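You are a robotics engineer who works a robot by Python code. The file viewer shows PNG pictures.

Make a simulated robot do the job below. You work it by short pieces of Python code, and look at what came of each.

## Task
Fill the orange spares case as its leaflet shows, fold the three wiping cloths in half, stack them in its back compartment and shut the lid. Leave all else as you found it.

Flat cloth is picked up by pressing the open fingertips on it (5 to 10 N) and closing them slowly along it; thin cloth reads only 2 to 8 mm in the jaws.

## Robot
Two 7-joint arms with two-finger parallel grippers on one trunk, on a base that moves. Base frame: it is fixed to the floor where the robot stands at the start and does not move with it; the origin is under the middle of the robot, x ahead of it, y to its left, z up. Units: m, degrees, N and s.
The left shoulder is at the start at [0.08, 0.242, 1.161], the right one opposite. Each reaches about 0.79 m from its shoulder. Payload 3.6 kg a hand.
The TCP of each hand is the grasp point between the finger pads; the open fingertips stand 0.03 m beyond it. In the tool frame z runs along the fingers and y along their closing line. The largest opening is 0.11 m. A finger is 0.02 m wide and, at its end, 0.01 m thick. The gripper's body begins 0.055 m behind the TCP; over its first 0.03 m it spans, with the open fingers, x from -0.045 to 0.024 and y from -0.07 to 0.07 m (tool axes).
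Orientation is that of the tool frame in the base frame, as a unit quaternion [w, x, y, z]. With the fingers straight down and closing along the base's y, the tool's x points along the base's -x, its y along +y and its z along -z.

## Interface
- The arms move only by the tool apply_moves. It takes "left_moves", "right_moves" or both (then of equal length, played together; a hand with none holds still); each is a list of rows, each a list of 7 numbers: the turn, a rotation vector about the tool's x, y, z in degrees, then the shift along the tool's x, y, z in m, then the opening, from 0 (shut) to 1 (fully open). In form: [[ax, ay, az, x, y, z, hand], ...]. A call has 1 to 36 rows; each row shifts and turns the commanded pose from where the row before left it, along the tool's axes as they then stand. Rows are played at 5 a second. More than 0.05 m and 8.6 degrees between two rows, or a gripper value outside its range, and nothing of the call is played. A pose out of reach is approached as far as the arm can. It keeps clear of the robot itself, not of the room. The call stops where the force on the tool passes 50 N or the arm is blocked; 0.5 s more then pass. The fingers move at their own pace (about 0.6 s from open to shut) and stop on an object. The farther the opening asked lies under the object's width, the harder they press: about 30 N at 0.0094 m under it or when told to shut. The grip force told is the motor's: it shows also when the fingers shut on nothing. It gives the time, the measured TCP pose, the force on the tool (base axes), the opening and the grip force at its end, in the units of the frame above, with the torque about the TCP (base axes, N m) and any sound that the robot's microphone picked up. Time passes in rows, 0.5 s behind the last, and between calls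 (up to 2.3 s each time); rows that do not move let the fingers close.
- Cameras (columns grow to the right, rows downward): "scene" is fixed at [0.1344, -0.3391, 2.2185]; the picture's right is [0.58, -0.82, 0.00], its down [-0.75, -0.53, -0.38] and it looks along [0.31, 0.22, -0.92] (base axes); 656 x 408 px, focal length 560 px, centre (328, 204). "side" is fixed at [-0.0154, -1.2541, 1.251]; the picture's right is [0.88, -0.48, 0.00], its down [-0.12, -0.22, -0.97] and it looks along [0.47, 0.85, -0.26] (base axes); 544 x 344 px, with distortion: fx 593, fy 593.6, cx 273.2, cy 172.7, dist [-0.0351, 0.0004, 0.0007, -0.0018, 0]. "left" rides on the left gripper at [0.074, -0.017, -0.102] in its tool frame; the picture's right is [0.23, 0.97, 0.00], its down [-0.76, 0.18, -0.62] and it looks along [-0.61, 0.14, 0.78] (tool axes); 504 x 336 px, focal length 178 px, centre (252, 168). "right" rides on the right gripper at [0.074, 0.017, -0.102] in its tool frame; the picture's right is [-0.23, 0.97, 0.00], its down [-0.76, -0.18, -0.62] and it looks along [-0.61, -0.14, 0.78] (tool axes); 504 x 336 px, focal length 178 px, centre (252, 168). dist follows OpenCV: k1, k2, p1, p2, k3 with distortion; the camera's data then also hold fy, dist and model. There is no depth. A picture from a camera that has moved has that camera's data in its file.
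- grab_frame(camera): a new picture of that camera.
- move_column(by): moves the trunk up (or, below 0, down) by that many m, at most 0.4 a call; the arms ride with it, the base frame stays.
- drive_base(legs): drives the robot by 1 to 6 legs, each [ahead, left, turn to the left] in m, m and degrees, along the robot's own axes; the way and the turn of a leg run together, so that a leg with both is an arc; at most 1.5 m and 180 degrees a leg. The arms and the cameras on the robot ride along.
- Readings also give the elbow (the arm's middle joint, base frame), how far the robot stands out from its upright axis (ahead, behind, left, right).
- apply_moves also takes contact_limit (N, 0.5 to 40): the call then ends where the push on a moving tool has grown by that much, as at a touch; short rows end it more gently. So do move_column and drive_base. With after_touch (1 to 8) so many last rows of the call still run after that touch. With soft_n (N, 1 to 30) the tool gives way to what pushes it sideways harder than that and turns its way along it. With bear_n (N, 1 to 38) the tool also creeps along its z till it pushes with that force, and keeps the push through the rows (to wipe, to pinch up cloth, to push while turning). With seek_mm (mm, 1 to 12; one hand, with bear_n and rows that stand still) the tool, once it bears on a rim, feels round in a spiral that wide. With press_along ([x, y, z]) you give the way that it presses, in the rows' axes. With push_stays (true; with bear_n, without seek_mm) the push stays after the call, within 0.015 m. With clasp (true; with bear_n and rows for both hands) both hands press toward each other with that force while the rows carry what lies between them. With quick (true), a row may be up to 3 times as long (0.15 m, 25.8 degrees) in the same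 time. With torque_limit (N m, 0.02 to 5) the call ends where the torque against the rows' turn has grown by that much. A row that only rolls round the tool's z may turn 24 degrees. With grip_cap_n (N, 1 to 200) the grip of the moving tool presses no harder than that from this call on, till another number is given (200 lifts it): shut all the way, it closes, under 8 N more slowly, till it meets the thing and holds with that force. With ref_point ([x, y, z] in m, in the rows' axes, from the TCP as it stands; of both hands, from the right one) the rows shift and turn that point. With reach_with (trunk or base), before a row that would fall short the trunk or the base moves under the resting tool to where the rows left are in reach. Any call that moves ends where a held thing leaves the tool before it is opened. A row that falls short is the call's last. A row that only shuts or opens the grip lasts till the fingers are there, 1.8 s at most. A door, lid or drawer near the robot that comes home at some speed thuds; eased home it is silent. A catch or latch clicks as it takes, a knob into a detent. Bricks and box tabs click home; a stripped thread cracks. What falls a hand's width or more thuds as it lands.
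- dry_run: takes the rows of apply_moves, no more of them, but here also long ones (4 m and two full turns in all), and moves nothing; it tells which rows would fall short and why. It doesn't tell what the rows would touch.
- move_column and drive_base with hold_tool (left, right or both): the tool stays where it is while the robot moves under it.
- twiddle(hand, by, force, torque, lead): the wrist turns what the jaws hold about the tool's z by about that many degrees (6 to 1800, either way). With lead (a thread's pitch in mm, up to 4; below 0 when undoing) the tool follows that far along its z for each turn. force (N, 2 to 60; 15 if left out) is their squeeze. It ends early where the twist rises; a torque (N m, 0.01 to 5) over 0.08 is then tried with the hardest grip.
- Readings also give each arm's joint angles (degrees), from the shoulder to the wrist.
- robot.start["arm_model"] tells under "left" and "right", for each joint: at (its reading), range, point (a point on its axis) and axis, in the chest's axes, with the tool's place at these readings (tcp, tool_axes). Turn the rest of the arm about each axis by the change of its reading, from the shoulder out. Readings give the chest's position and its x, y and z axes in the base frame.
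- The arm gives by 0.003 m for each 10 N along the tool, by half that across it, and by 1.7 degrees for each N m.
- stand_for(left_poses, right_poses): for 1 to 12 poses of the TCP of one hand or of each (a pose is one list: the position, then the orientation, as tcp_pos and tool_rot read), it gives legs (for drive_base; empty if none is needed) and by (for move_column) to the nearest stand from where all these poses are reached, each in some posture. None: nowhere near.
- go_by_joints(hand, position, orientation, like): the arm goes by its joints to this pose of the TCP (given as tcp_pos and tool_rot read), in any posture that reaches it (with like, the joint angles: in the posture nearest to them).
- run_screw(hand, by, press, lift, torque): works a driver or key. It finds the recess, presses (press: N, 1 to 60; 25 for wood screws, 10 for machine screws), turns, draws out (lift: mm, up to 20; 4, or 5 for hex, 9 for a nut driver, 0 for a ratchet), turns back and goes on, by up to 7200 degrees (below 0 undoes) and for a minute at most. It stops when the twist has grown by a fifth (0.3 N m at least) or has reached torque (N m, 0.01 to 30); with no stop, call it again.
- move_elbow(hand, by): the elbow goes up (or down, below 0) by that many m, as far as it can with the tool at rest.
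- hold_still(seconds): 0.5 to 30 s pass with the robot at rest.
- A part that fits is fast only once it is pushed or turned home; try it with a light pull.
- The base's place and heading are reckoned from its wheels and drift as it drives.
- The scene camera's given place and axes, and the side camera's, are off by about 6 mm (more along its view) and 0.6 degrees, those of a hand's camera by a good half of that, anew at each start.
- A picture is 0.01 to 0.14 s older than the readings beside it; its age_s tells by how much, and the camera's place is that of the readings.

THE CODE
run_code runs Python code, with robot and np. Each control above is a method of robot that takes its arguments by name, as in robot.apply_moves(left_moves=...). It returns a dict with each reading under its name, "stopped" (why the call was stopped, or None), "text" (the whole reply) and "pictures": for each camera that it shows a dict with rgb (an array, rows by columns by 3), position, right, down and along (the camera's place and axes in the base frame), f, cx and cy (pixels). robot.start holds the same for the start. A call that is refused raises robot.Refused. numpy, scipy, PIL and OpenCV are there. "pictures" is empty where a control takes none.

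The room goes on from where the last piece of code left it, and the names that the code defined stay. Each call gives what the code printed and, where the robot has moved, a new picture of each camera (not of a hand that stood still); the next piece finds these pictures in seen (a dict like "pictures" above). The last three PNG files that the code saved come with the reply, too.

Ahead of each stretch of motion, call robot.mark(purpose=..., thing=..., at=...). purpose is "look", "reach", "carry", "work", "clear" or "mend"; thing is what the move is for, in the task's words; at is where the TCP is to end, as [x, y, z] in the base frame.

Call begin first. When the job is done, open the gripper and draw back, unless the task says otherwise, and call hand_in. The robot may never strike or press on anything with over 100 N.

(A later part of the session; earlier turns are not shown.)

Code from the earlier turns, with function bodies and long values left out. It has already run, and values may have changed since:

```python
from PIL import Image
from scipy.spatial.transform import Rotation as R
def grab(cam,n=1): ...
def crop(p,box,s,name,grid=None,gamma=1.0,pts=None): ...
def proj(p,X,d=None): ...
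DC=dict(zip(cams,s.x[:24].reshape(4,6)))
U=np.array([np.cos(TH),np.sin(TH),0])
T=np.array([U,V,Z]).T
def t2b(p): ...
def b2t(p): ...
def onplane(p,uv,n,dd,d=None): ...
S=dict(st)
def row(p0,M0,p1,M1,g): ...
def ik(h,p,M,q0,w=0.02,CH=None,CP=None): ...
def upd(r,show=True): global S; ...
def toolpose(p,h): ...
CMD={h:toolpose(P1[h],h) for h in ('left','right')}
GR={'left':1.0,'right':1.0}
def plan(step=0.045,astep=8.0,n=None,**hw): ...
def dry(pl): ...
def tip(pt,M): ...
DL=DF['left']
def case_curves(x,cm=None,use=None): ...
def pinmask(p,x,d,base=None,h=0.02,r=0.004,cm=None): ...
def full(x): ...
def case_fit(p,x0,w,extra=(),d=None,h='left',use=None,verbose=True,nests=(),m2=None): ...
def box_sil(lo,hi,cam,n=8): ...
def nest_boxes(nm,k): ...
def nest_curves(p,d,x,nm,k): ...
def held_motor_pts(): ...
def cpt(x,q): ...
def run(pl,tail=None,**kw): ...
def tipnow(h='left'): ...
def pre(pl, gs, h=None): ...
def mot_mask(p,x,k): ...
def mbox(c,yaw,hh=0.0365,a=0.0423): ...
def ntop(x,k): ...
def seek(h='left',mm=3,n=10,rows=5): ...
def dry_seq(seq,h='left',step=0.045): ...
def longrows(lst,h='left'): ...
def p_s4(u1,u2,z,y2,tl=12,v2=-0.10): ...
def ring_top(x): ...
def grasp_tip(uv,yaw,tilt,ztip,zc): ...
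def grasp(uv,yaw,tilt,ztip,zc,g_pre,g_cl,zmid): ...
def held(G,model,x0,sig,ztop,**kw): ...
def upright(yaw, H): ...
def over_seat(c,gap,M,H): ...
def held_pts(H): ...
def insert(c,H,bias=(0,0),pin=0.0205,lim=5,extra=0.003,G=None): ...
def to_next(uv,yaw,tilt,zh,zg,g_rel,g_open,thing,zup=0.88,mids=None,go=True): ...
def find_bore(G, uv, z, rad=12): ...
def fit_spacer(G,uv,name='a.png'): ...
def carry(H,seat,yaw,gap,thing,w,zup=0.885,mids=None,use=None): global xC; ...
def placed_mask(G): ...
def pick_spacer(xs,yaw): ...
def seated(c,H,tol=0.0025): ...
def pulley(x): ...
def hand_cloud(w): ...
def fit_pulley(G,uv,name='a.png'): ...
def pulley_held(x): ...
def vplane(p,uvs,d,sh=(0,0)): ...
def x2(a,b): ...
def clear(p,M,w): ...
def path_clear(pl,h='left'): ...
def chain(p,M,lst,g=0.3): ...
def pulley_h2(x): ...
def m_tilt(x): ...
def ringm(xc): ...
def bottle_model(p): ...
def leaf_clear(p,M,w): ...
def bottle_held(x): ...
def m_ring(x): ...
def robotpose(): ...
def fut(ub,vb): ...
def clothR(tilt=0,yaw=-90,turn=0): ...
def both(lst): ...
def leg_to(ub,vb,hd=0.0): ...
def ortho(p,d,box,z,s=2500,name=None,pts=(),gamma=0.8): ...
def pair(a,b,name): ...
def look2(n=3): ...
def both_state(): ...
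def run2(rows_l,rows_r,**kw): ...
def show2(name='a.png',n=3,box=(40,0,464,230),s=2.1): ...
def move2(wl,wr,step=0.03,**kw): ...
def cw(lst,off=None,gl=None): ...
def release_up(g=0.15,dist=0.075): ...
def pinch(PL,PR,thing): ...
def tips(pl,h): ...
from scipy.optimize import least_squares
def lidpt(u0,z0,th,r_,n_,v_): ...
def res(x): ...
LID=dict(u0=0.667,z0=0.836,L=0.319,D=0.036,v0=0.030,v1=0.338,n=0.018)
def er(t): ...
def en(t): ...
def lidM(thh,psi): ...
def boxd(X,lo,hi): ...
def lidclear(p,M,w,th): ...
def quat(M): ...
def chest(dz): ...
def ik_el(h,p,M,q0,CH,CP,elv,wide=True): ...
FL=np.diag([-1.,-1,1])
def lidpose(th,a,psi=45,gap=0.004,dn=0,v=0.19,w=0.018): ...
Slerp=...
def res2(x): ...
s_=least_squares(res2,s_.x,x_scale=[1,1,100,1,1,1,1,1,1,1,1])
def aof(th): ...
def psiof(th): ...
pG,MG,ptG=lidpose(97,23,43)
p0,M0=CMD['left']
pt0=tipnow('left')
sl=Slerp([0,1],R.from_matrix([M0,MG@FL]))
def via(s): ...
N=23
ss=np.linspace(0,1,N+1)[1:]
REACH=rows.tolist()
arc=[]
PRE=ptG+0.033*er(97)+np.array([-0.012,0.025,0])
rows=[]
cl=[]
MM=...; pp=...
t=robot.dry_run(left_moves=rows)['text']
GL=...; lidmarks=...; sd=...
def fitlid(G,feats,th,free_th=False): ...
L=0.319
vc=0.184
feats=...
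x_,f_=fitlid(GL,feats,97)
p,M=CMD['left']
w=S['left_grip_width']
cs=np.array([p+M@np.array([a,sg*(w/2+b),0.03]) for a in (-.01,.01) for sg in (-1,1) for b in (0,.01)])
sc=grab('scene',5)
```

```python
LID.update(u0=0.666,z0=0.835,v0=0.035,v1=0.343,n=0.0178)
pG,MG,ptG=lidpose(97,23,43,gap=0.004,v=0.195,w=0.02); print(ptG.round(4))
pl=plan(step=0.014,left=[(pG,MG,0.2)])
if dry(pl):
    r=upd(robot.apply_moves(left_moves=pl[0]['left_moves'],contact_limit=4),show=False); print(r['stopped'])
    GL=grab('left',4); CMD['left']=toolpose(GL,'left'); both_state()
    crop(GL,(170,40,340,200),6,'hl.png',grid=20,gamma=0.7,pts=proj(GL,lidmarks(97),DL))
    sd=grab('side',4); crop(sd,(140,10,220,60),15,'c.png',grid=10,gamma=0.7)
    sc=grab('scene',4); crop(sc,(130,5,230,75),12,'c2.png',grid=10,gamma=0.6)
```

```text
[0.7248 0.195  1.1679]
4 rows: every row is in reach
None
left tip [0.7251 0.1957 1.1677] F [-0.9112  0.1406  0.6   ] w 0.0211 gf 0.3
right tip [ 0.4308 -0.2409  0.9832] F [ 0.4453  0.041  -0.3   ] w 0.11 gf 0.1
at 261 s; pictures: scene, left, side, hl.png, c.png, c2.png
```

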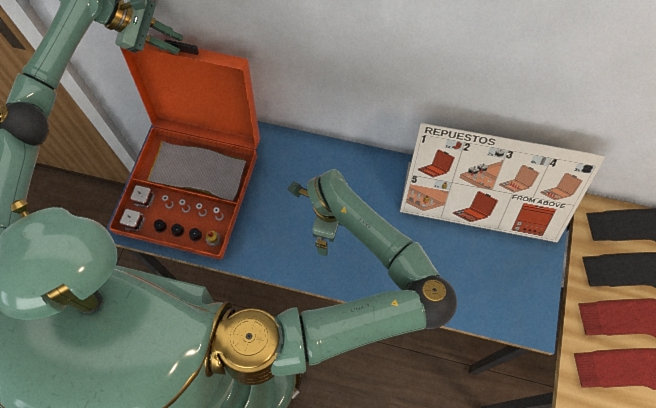

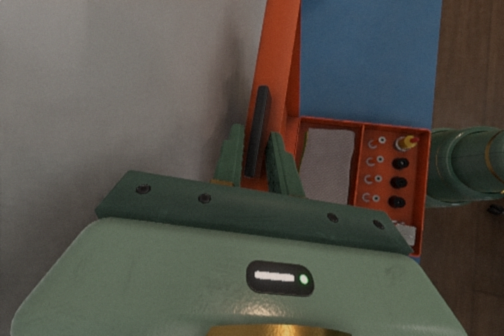

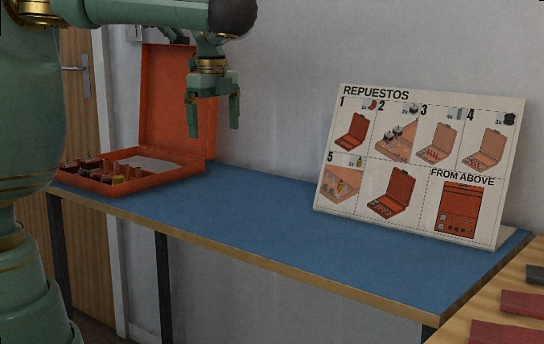

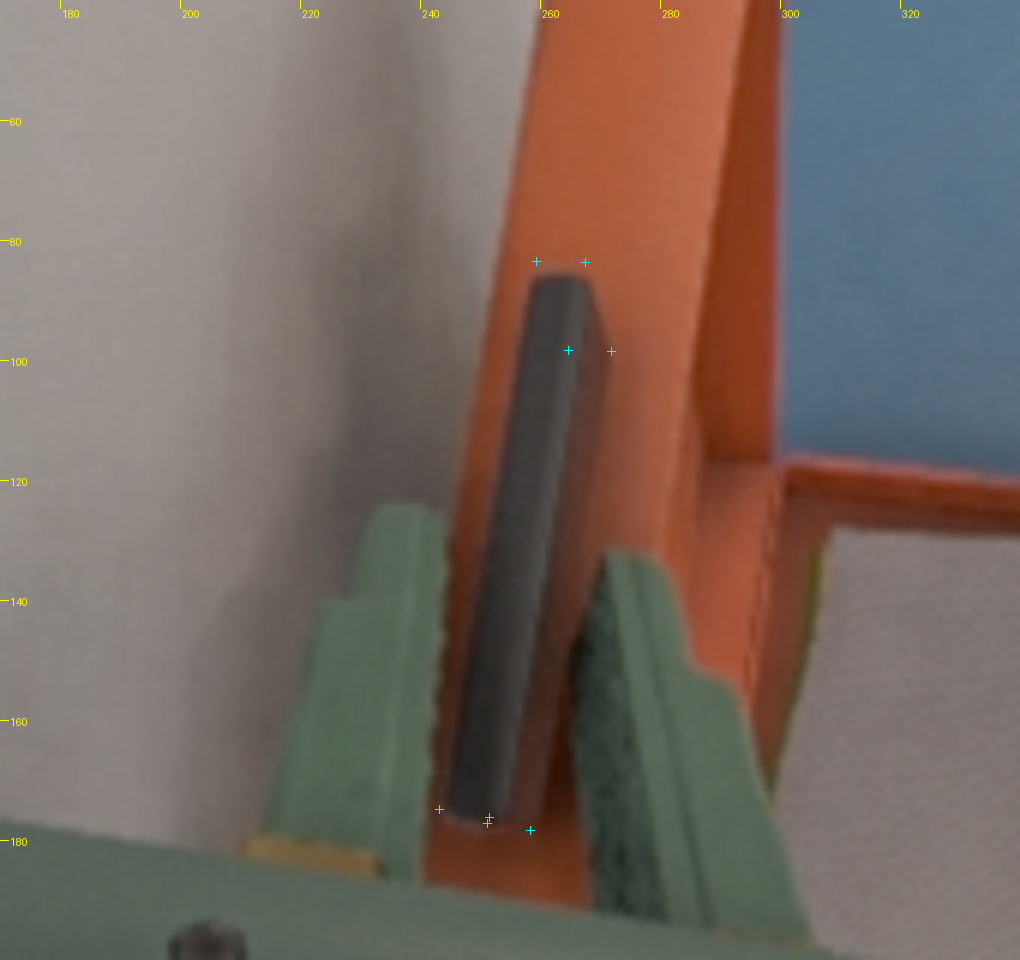

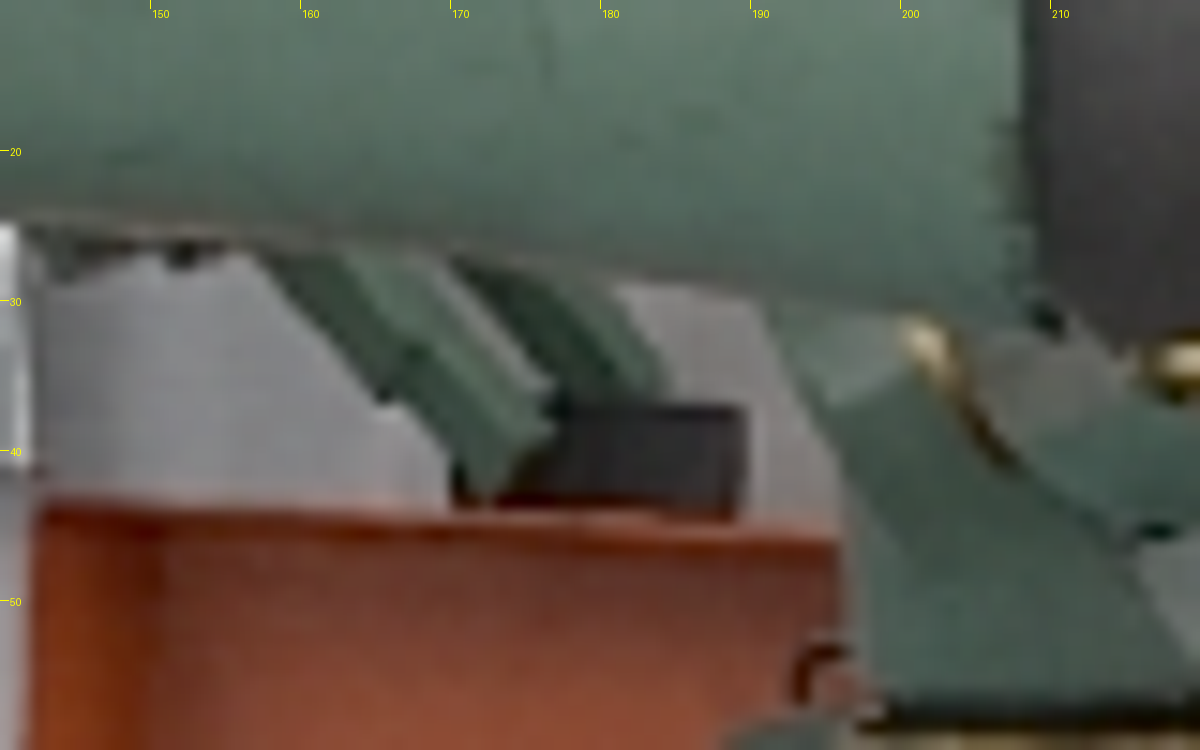

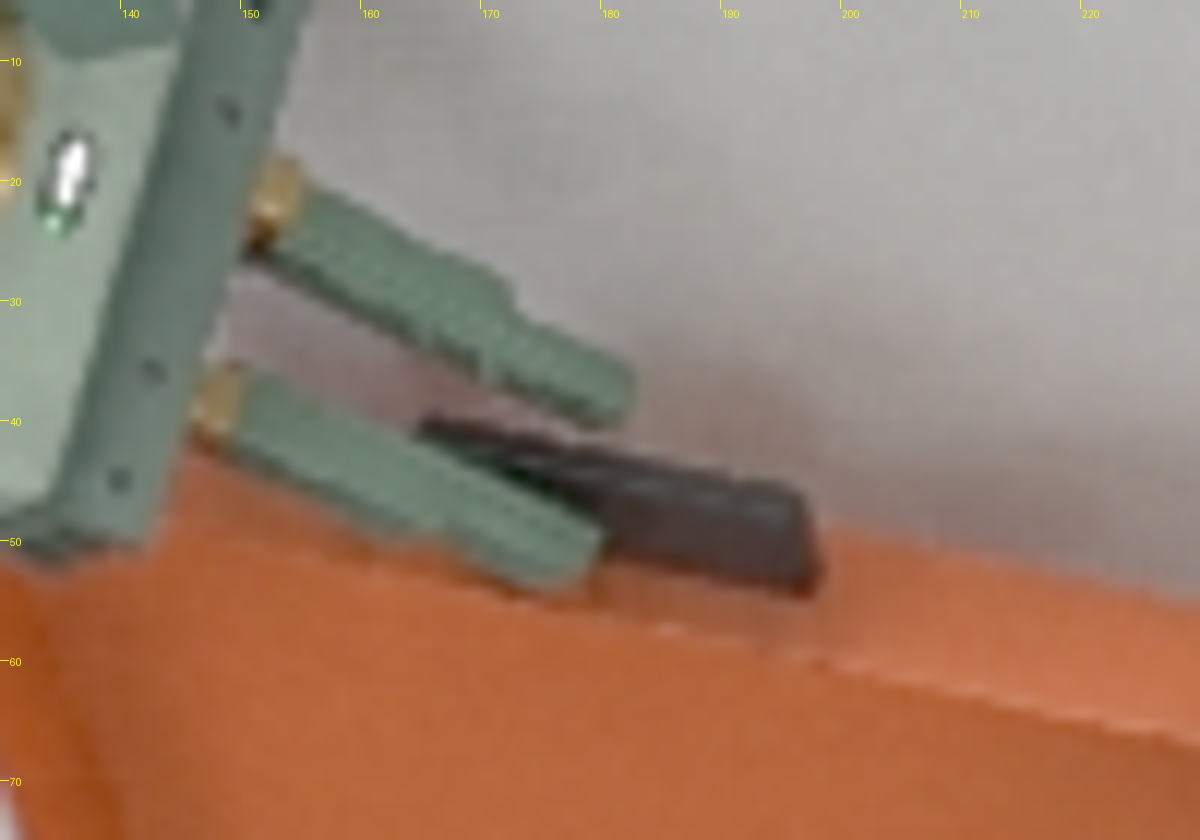

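```python
def arcrows(ths,g=0.16,gap=0.005):
    pp,MM=CMD['left']; rows=[]; cl=[]
    for th in ths:
        p,M,_=lidpose(th,aof(th),psiof(th),gap=gap,v=0.195,w=0.018); rows.append(row(pp,MM,p,M,g)); pp,MM=p,M; cl.append(lidclear(p,M,g*0.11,max(th,0)))
    a=np.array(rows); print('max step',np.linalg.norm(a[:,:3],axis=1).max().round(1),np.linalg.norm(a[:,3:6],axis=1).max().round(3),np.array(cl).min(0).round(0)); return rows
ths=[96,94,91,87.5,84,80,76,71.5,67,62.5,58,54,50.5,48,47]
rows=arcrows(ths)
robot.mark(purpose='work',thing='shut the lid of the spares case',at=list(lidpose(0,aof(0),psiof(0),gap=0.005,v=0.195)[0]))
t=robot.dry_run(left_moves=rows)['text']; print(t)
if 'every row' in t:
    r=upd(robot.apply_moves(left_moves=rows),show=False); print(r['stopped'],[l for l in r['text'].split('\n') if 'sound' in l or 'heard' in l]); GR['left']=0.16
    GL=grab('left',4); CMD['left']=toolpose(GL,'left'); both_state(); print(S['left_joint angles'],b2t(np.array(S['left_elbow'])).round(2))
    crop(GL,(170,40,340,200),6,'hl.png',grid=20,gamma=0.7,pts=proj(GL,lidmarks(47),DL))
    sd=grab('side',4); crop(sd,(60,20,230,200),6,'c.png',grid=10,gamma=0.7)
    sc=grab('scene',4); crop(sc,(60,80,260,260),6,'c2.png',grid=10,gamma=0.7)
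```

```text
max step 3.0 0.027 [  5. 226. 259.  28.]
every row is in reach
None []
left tip [0.4515 0.1959 1.0905] F [-1.0201 -0.1389  0.3   ] w 0.0173 gf 0.9
right tip [ 0.4308 -0.2409  0.9832] F [ 0.4453  0.041  -0.3   ] w 0.11 gf 0.0
[35.6, 73.1, -46.2, 131.8, 104.0, -30.7, 108.2] [0.16 0.58 1.19]
at 264 s; pictures: scene, left, side, hl.png, c.png, c2.png
```

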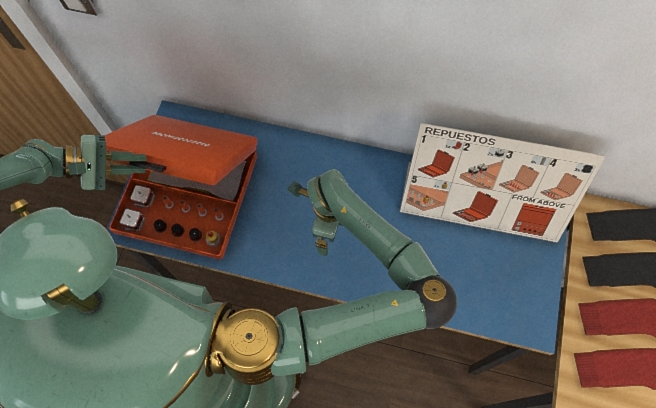

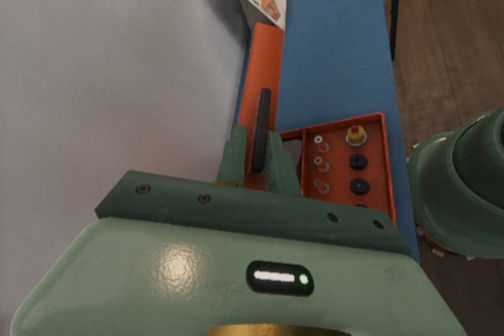

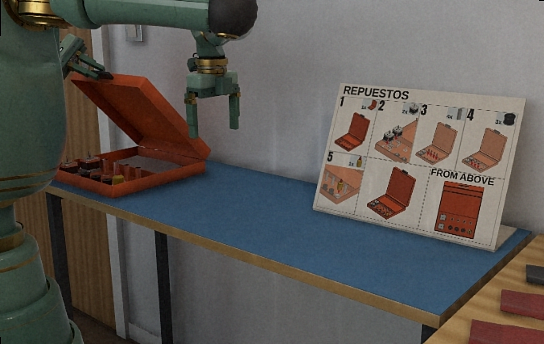

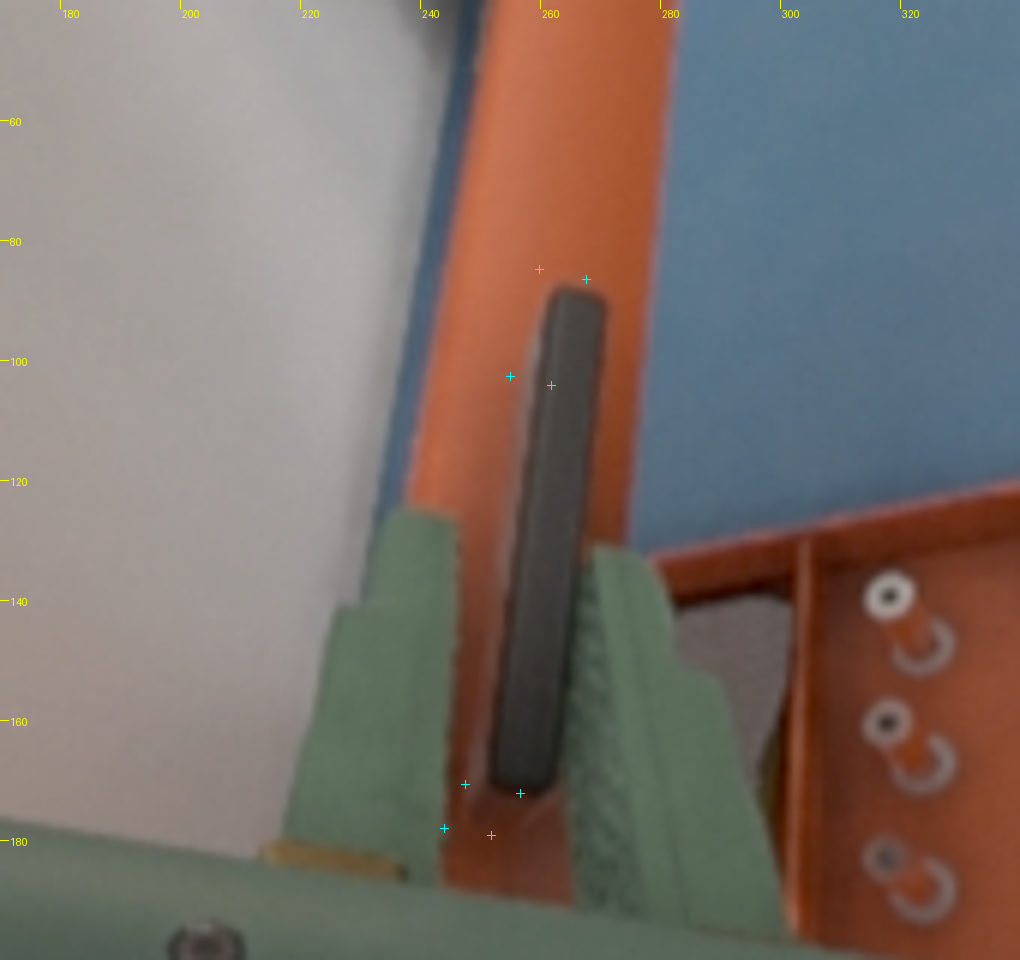

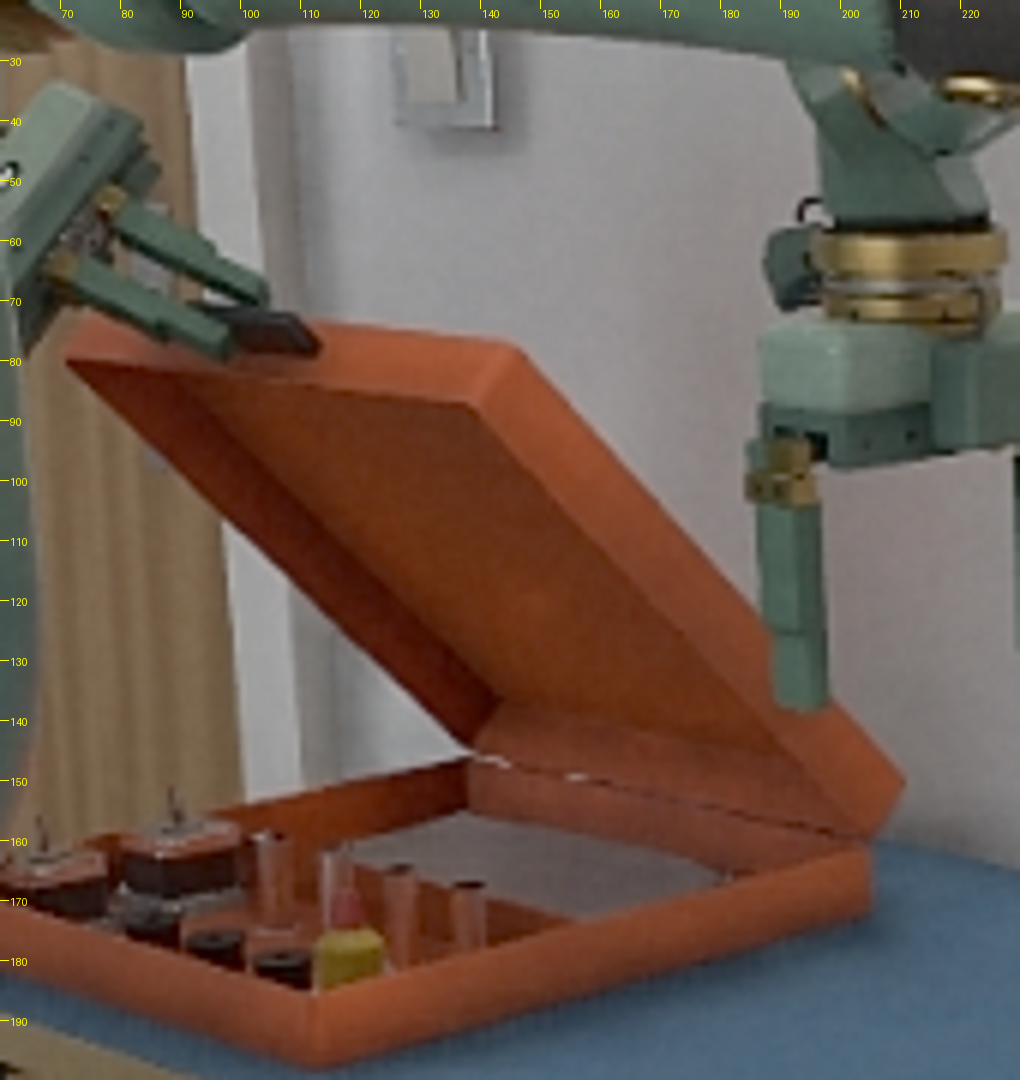

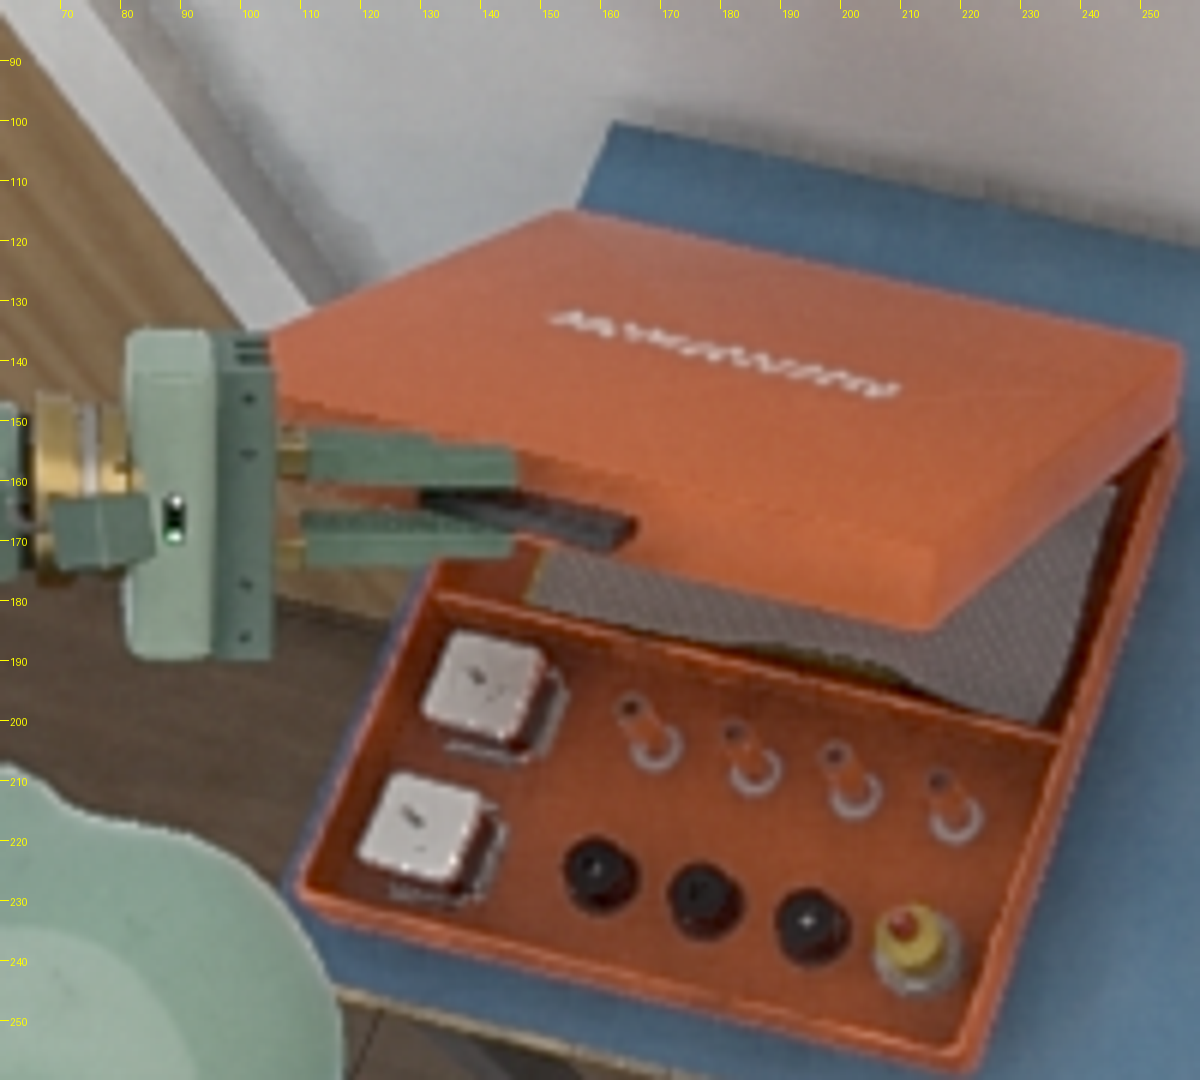

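```python
ths=[46,44,41,37.5,34,30,26,22,18,14.5,11,8,5.5,3.8,3]
rows=arcrows(ths)
print(robot.dry_run(left_moves=rows)['text'])
q=np.array(S['left_joint angles'])
for th in ths+[0,-1]:
    p,M,_=lidpose(th,aof(th),psiof(th),gap=0.005,v=0.195); q,e,el=ik('left',p,M,q); print(th,q.round(0),round(e,2),b2t(el).round(2))
print(robot.dry_run(left_moves=arcrows(ths+[1.5,0,-1.2]))['text'])
```

```text
max step 3.2 0.024 [  5.  19.  30. 313.]
every row is in reach
46 [ 34.  74. -46. 132. 103. -29. 107.] 0.0 [0.16 0.58 1.19]
44 [ 31.  75. -47. 134. 100. -25. 104.] 0.0 [0.15 0.59 1.2 ]
41 [ 28.  76. -48. 135.  96. -20. 101.] 0.0 [0.14 0.59 1.2 ]
37.5 [ 23.  77. -49. 136.  92. -13.  96.] 0.0 [0.13 0.59 1.2 ]
34 [ 19.  78. -51. 136.  88.  -7.  90.] 0.0 [0.12 0.59 1.2 ]
30 [  6.  76. -43. 136.  98.  -4.  71.] 0.0 [0.11 0.59 1.18]
26 [-13.  68. -26. 134. 108.  -9.  52.] 0.0 [0.07 0.57 1.15]
22 [-23.  59. -18. 131. 114. -16.  40.] 0.0 [0.03 0.55 1.12]
18 [-28.  51. -14. 128. 118. -22.  30.] 0.0 [0.   0.52 1.09]
14.5 [-31.  43. -11. 125. 121. -27.  21.] 0.0 [-0.02  0.5   1.07]
11 [-33.  37.  -9. 121. 124. -32.  13.] 0.0 [-0.04  0.47  1.06]
8 [-34.  31.  -8. 117. 127. -36.   6.] 0.0 [-0.05  0.44  1.05]
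5.5 [-34.  27.  -7. 113. 129. -40.   1.] 0.0 [-0.06  0.42  1.04]
3.8 [-34.  24.  -6. 111. 131. -43.  -3.] 0.0 [-0.06  0.41  1.04]
3 [-33.  23.  -6. 109. 132. -44.  -4.] 0.0 [-0.06  0.4   1.03]
0 [-33.  19.  -4. 104. 135. -48. -10.] 0.0 [-0.06  0.38  1.02]
-1 [-32.  18.  -4. 102. 136. -51. -12.] 0.0 [-0.06  0.38  1.02]
max step 3.2 0.024 [  5.  10.  20. 313.]
every row is in reach
at 264 s; pictures: scene, side
```

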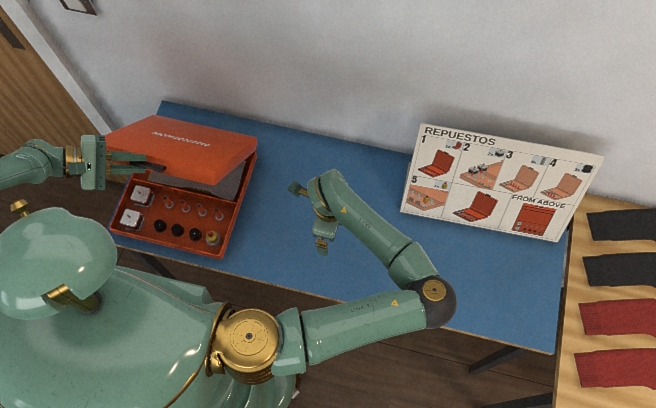

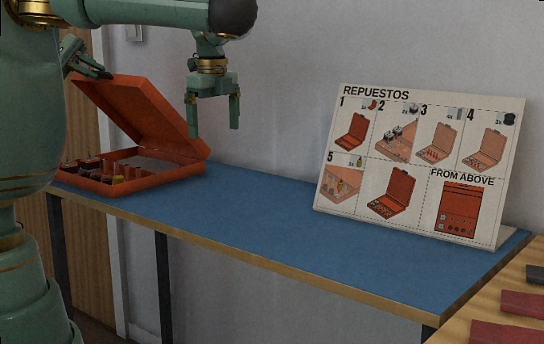

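```python
ths=[46,44,41.5,38.5,35.5,32.5,29.5,26.5,23.5,20.5,17.5,14.5,11.5,8.5,6,4.2,3]
rows=arcrows(ths)
t=robot.dry_run(left_moves=rows)['text']; print(t)
if 'every row' in t:
    r=upd(robot.apply_moves(left_moves=rows),show=False); print(r['stopped'],[l for l in r['text'].split('\n') if not l.startswith(('left_','right_','trunk t','robot x','stands','chest','left joints','right joints'))])
    GL=grab('left',4); CMD['left']=toolpose(GL,'left'); both_state(); print(S['left_joint angles'],b2t(np.array(S['left_elbow'])).round(2))
    crop(GL,(170,10,340,200),6,'hl.png',grid=20,gamma=0.7,pts=proj(GL,lidmarks(3),DL))
    sd=grab('side',4); crop(sd,(20,120,230,210),6,'c.png',grid=10,gamma=0.7)
    sc=grab('scene',4); crop(sc,(70,100,270,280),6,'c2.png',grid=10,gamma=0.7)
```

```text
max step 2.5 0.018 [  5.  19.  30. 313.]
every row is in reach
None ['clock: 268.4']
left tip [0.3326 0.1948 0.8704] F [-0.3885 -0.1705 -0.6   ] w 0.0175 gf 0.9
right tip [ 0.4308 -0.2409  0.9832] F [ 0.4817  0.1342 -0.4   ] w 0.11 gf 0.1
[6.6, 61.3, -74.2, 110.1, 44.7, 40.2, 62.1] [0.1  0.55 1.1 ]
at 268 s; pictures: scene, left, side, hl.png, c.png, c2.png
```

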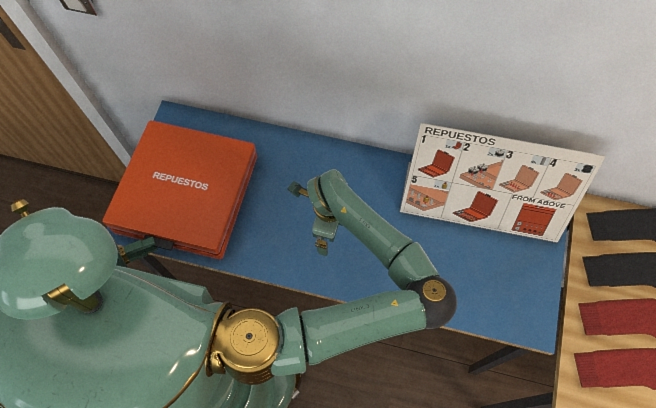

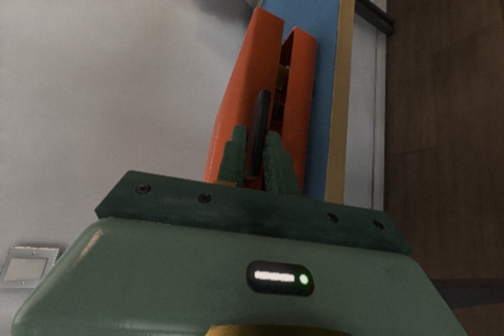

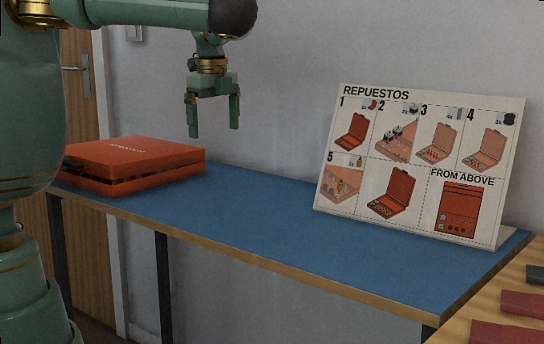

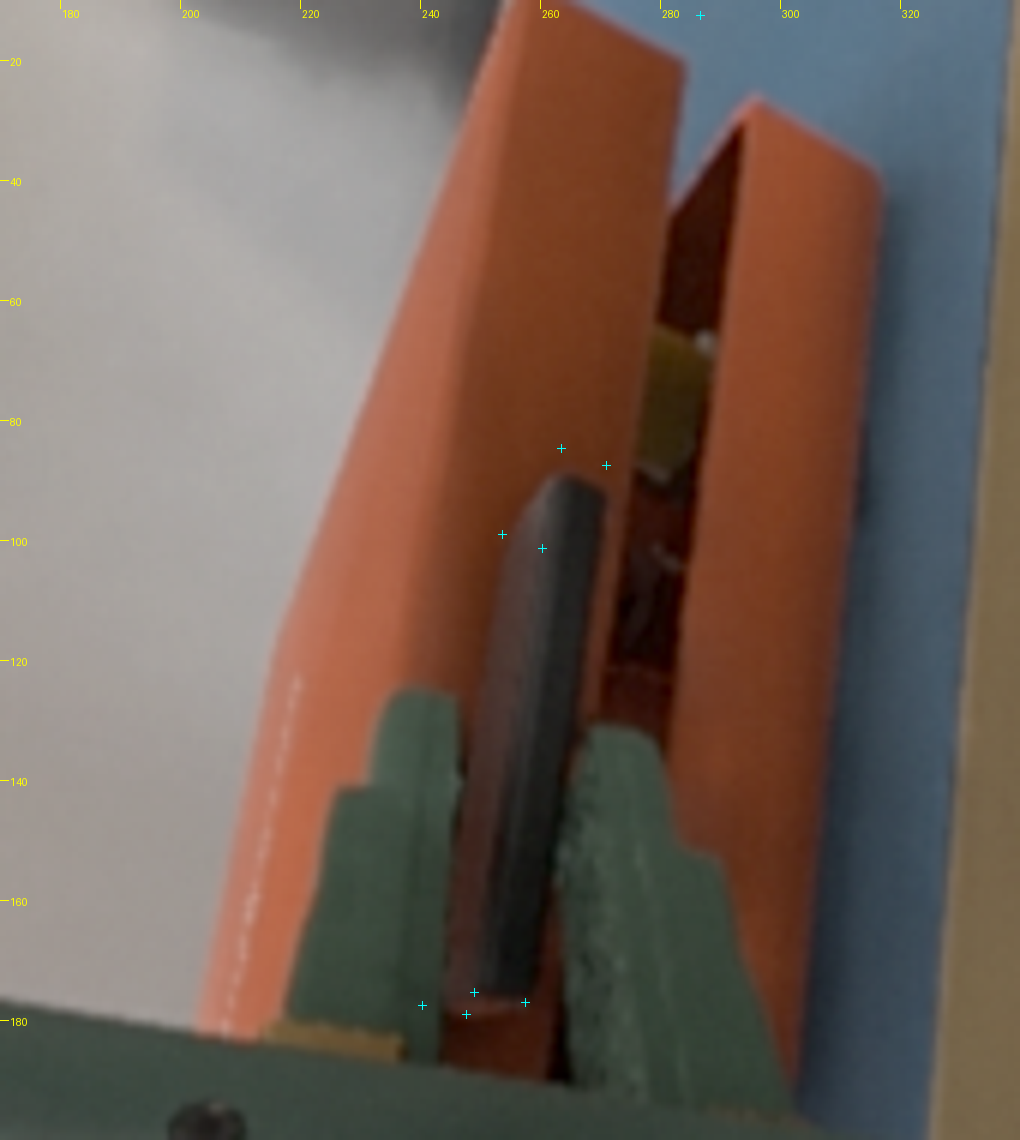

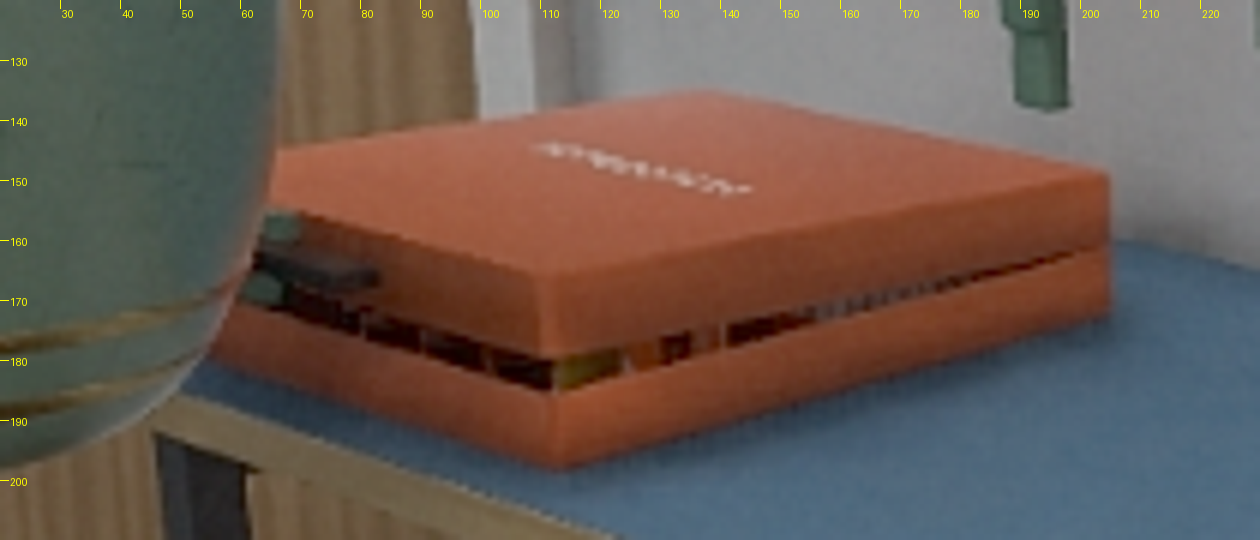

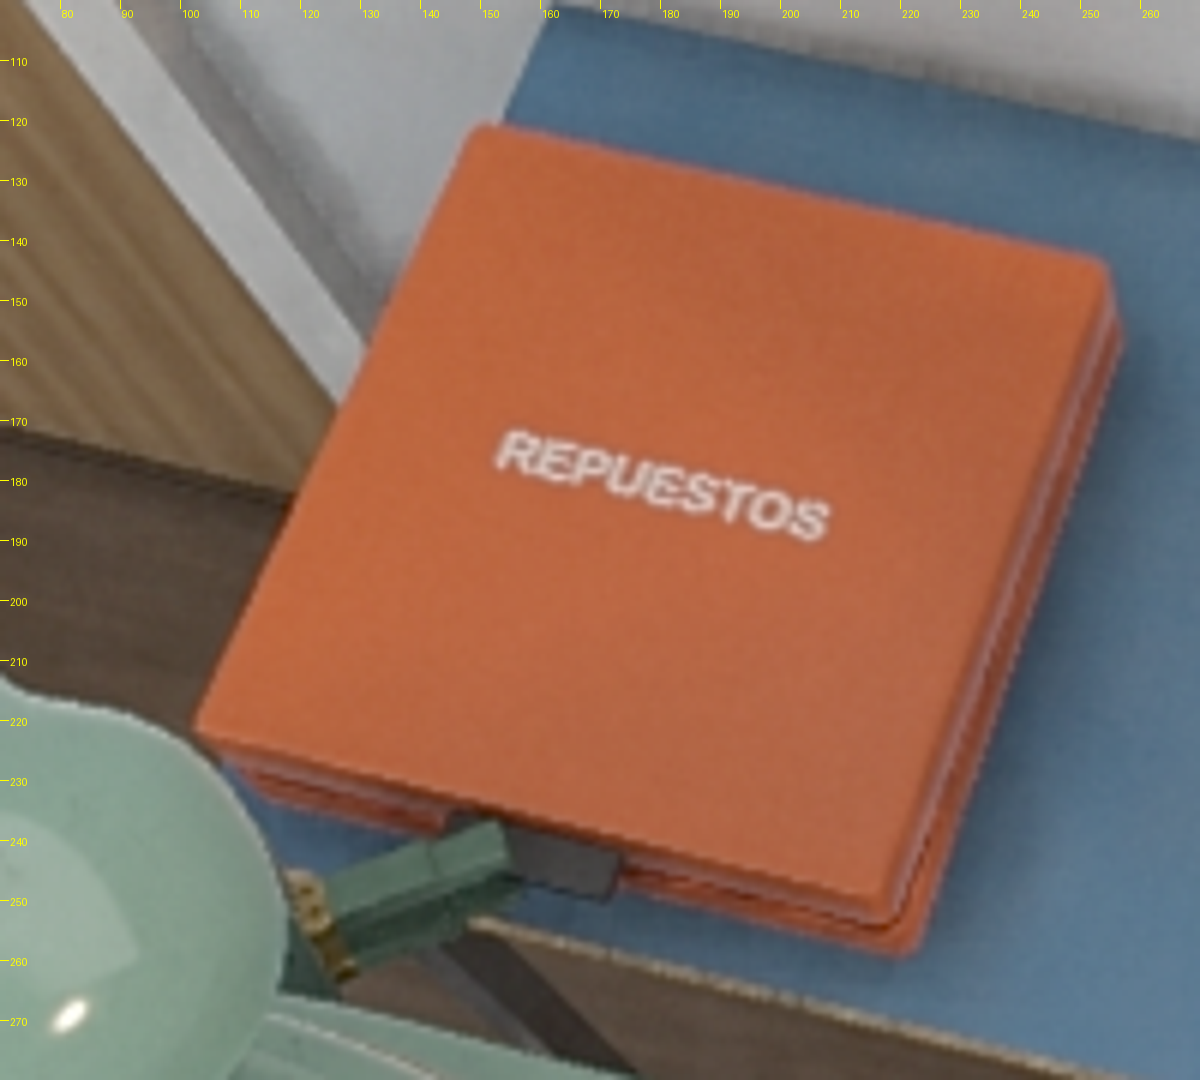

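```python
rows=arcrows([2.2,1.4,0.7,0,-0.6,-1.2,-1.8])
t=robot.dry_run(left_moves=rows)['text']; print(t)
if 'every row' in t:
    r=upd(robot.apply_moves(left_moves=rows,contact_limit=8),show=False); print(r['stopped'],[l for l in r['text'].split('\n') if not l.startswith(('left_','right_','trunk t','robot x','stands','chest','left joints','right joints'))])
    GL=grab('left',4); CMD['left']=toolpose(GL,'left'); both_state()
    crop(GL,(170,10,340,200),6,'hl.png',grid=20,gamma=0.7)
    sd=grab('side',4); crop(sd,(20,120,230,210),6,'c.png',grid=10,gamma=0.7)
```

```text
max step 0.9 0.005 [  5.  10.  16. 447.]
every row is in reach
stopped in row 7 (left hand): the force on the tool changed by as much as was asked; the commanded pose now lies on the row's line, as far along as the tool got ['clock: 270.4', "stopped in row 7 (left hand): the force on the tool changed by as much as was asked; the commanded pose now lies on the row's line, as far along as the tool got"]
left tip [0.3323 0.1946 0.8497] F [-0.5432  0.5338  3.5   ] w 0.0176 gf 1.7
right tip [ 0.4308 -0.2409  0.9832] F [ 0.4658 -0.1816 -0.2   ] w 0.11 gf 0.0
at 270 s; pictures: scene, left, side, hl.png, c.png
```

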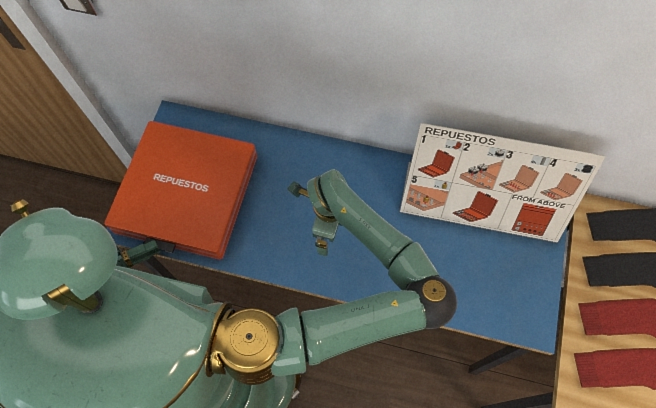

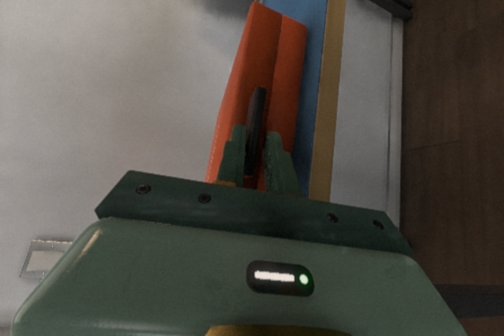

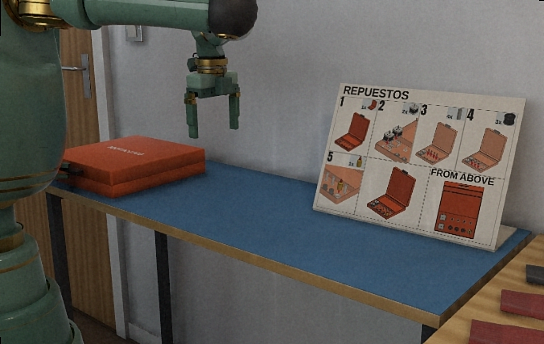

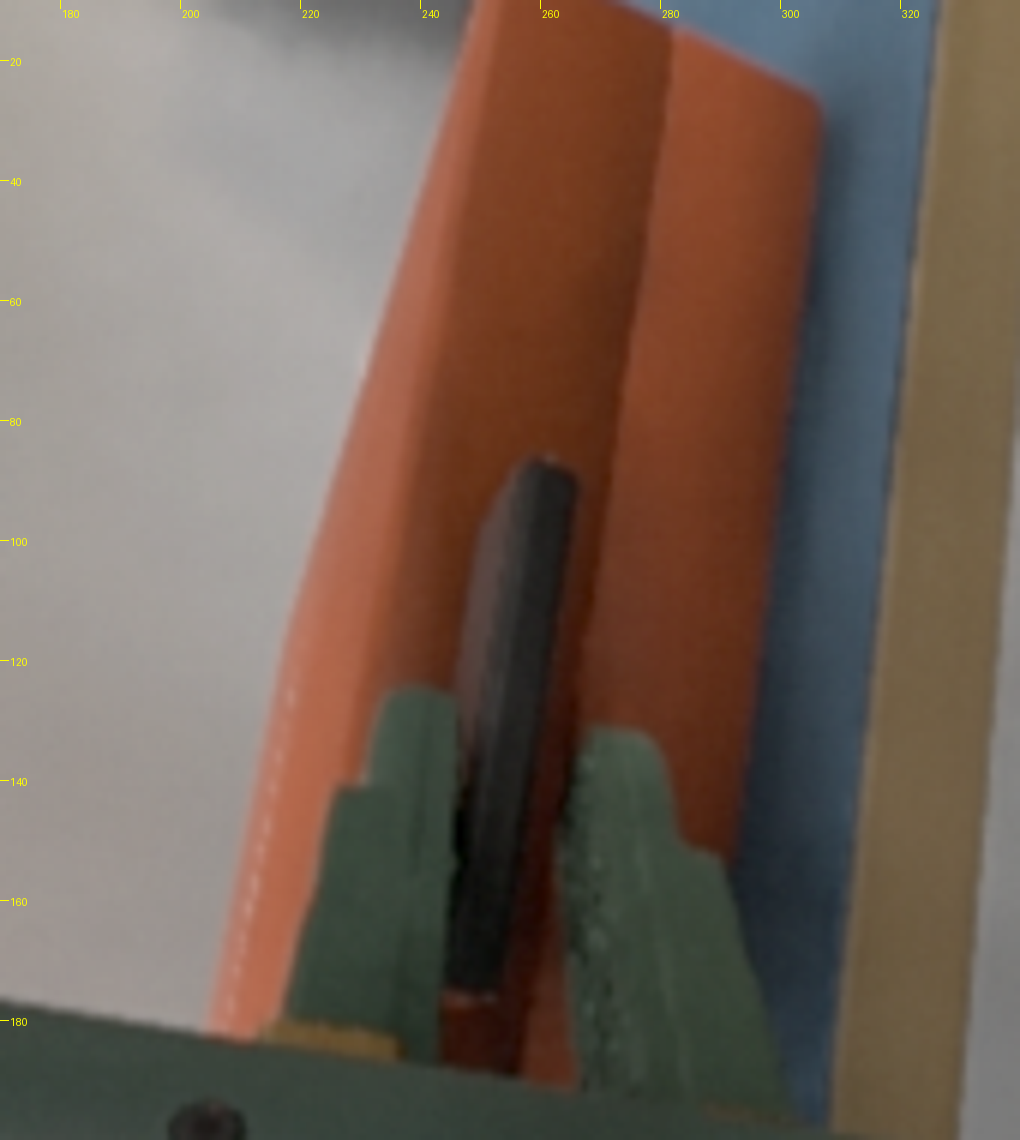

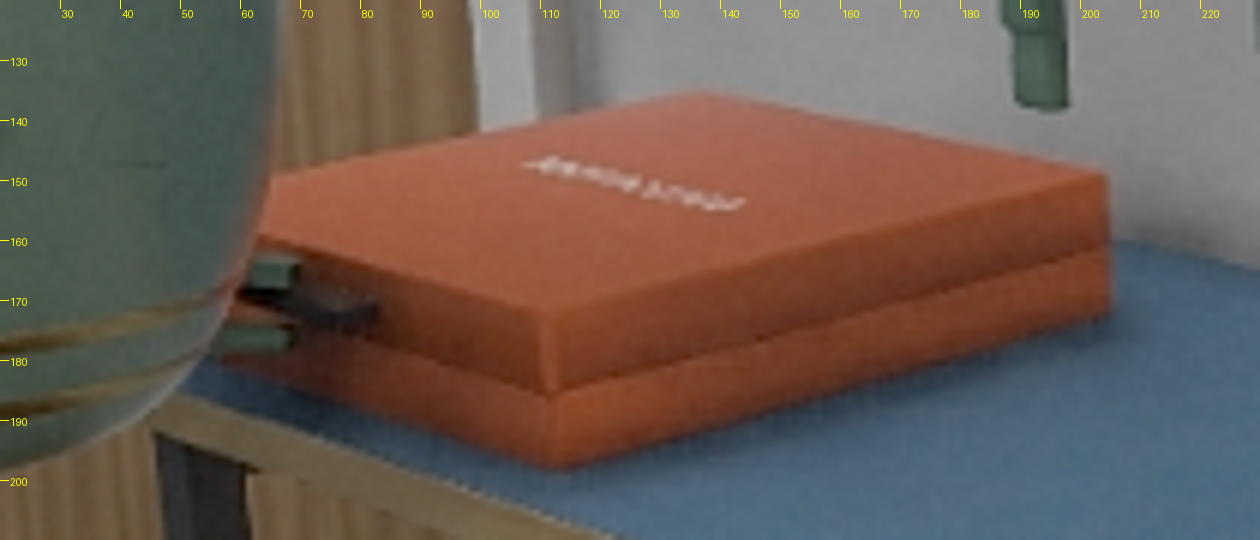

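```python
p,M=CMD['left']; pt=b2t(p+0.03*M[:,2]); d=-(M[:,2]@T)
w1=pt+0.035*d+[0,0,0.001]; w2=pt+0.085*d+np.array([0,0.05,0.03])
pl=plan(step=0.025,left=[(tip(w1,M),M,0.3,0.02),(tip(w2,M),M,1.0,0.02)])
rows=pl[0]['left_moves']; rows[0][6]=max(rows[0][6],0.22)
pp,MM=p,M
for r_ in rows:
    pp=pp+MM@np.array(r_[3:6]); print(b2t(pp+0.03*MM[:,2]).round(3),round(r_[6],2),lidclear(pp,MM,r_[6]*0.11,0).round(0))
robot.mark(purpose='clear',thing='lid of the spares case',at=list(tip(w2,M)))
if dry(pl):
    r=upd(robot.apply_moves(left_moves=rows),show=False); print(r['stopped'],[l for l in r['text'].split('\n') if not l.startswith(('left_','right_','trunk t','robot x','stands','chest','left joints','right joints'))])
    GL=grab('left',4); CMD['left']=toolpose(GL,'left'); both_state()
    Image.fromarray(GL['rgb']).resize((1008,672),Image.LANCZOS).save('hl.png')
    sd=grab('side',4); crop(sd,(20,120,230,210),6,'c.png',grid=10,gamma=0.7)
    sc=grab('scene',4); pair(Image.fromarray(robot.start['pictures']['scene']['rgb']).resize((900,560),Image.LANCZOS),Image.fromarray(sc['rgb']).resize((900,560),Image.LANCZOS),'c2.png')
```

```text
[0.324 0.203 0.851] 0.22 [ 12.  18.  24. 455.]
[0.309 0.222 0.855] 0.31 [ 28.  33.  27. 469.]
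[0.3   0.243 0.863] 0.48 [ 40.  44.  30. 478.]
[0.292 0.264 0.871] 0.65 [ 53.  53.  36. 485.]
[0.283 0.286 0.88 ] 0.83 [ 63.  63.  43. 492.]
[0.277 0.3   0.885] 0.95 [ 70.  70.  49. 496.]
[0.275 0.307 0.888] 1.0 [ 73.  73.  51. 499.]
7 rows: every row is in reach
None ['clock: 272.1']
left tip [0.2746 0.3075 0.8883] F [0.259  0.1137 0.5   ] w 0.1096 gf 0.1
right tip [ 0.4308 -0.2409  0.9832] F [ 0.1863 -0.0727 -0.3   ] w 0.11 gf 0.1
at 272 s; pictures: scene, left, side, hl.png, c.png, c2.png
```

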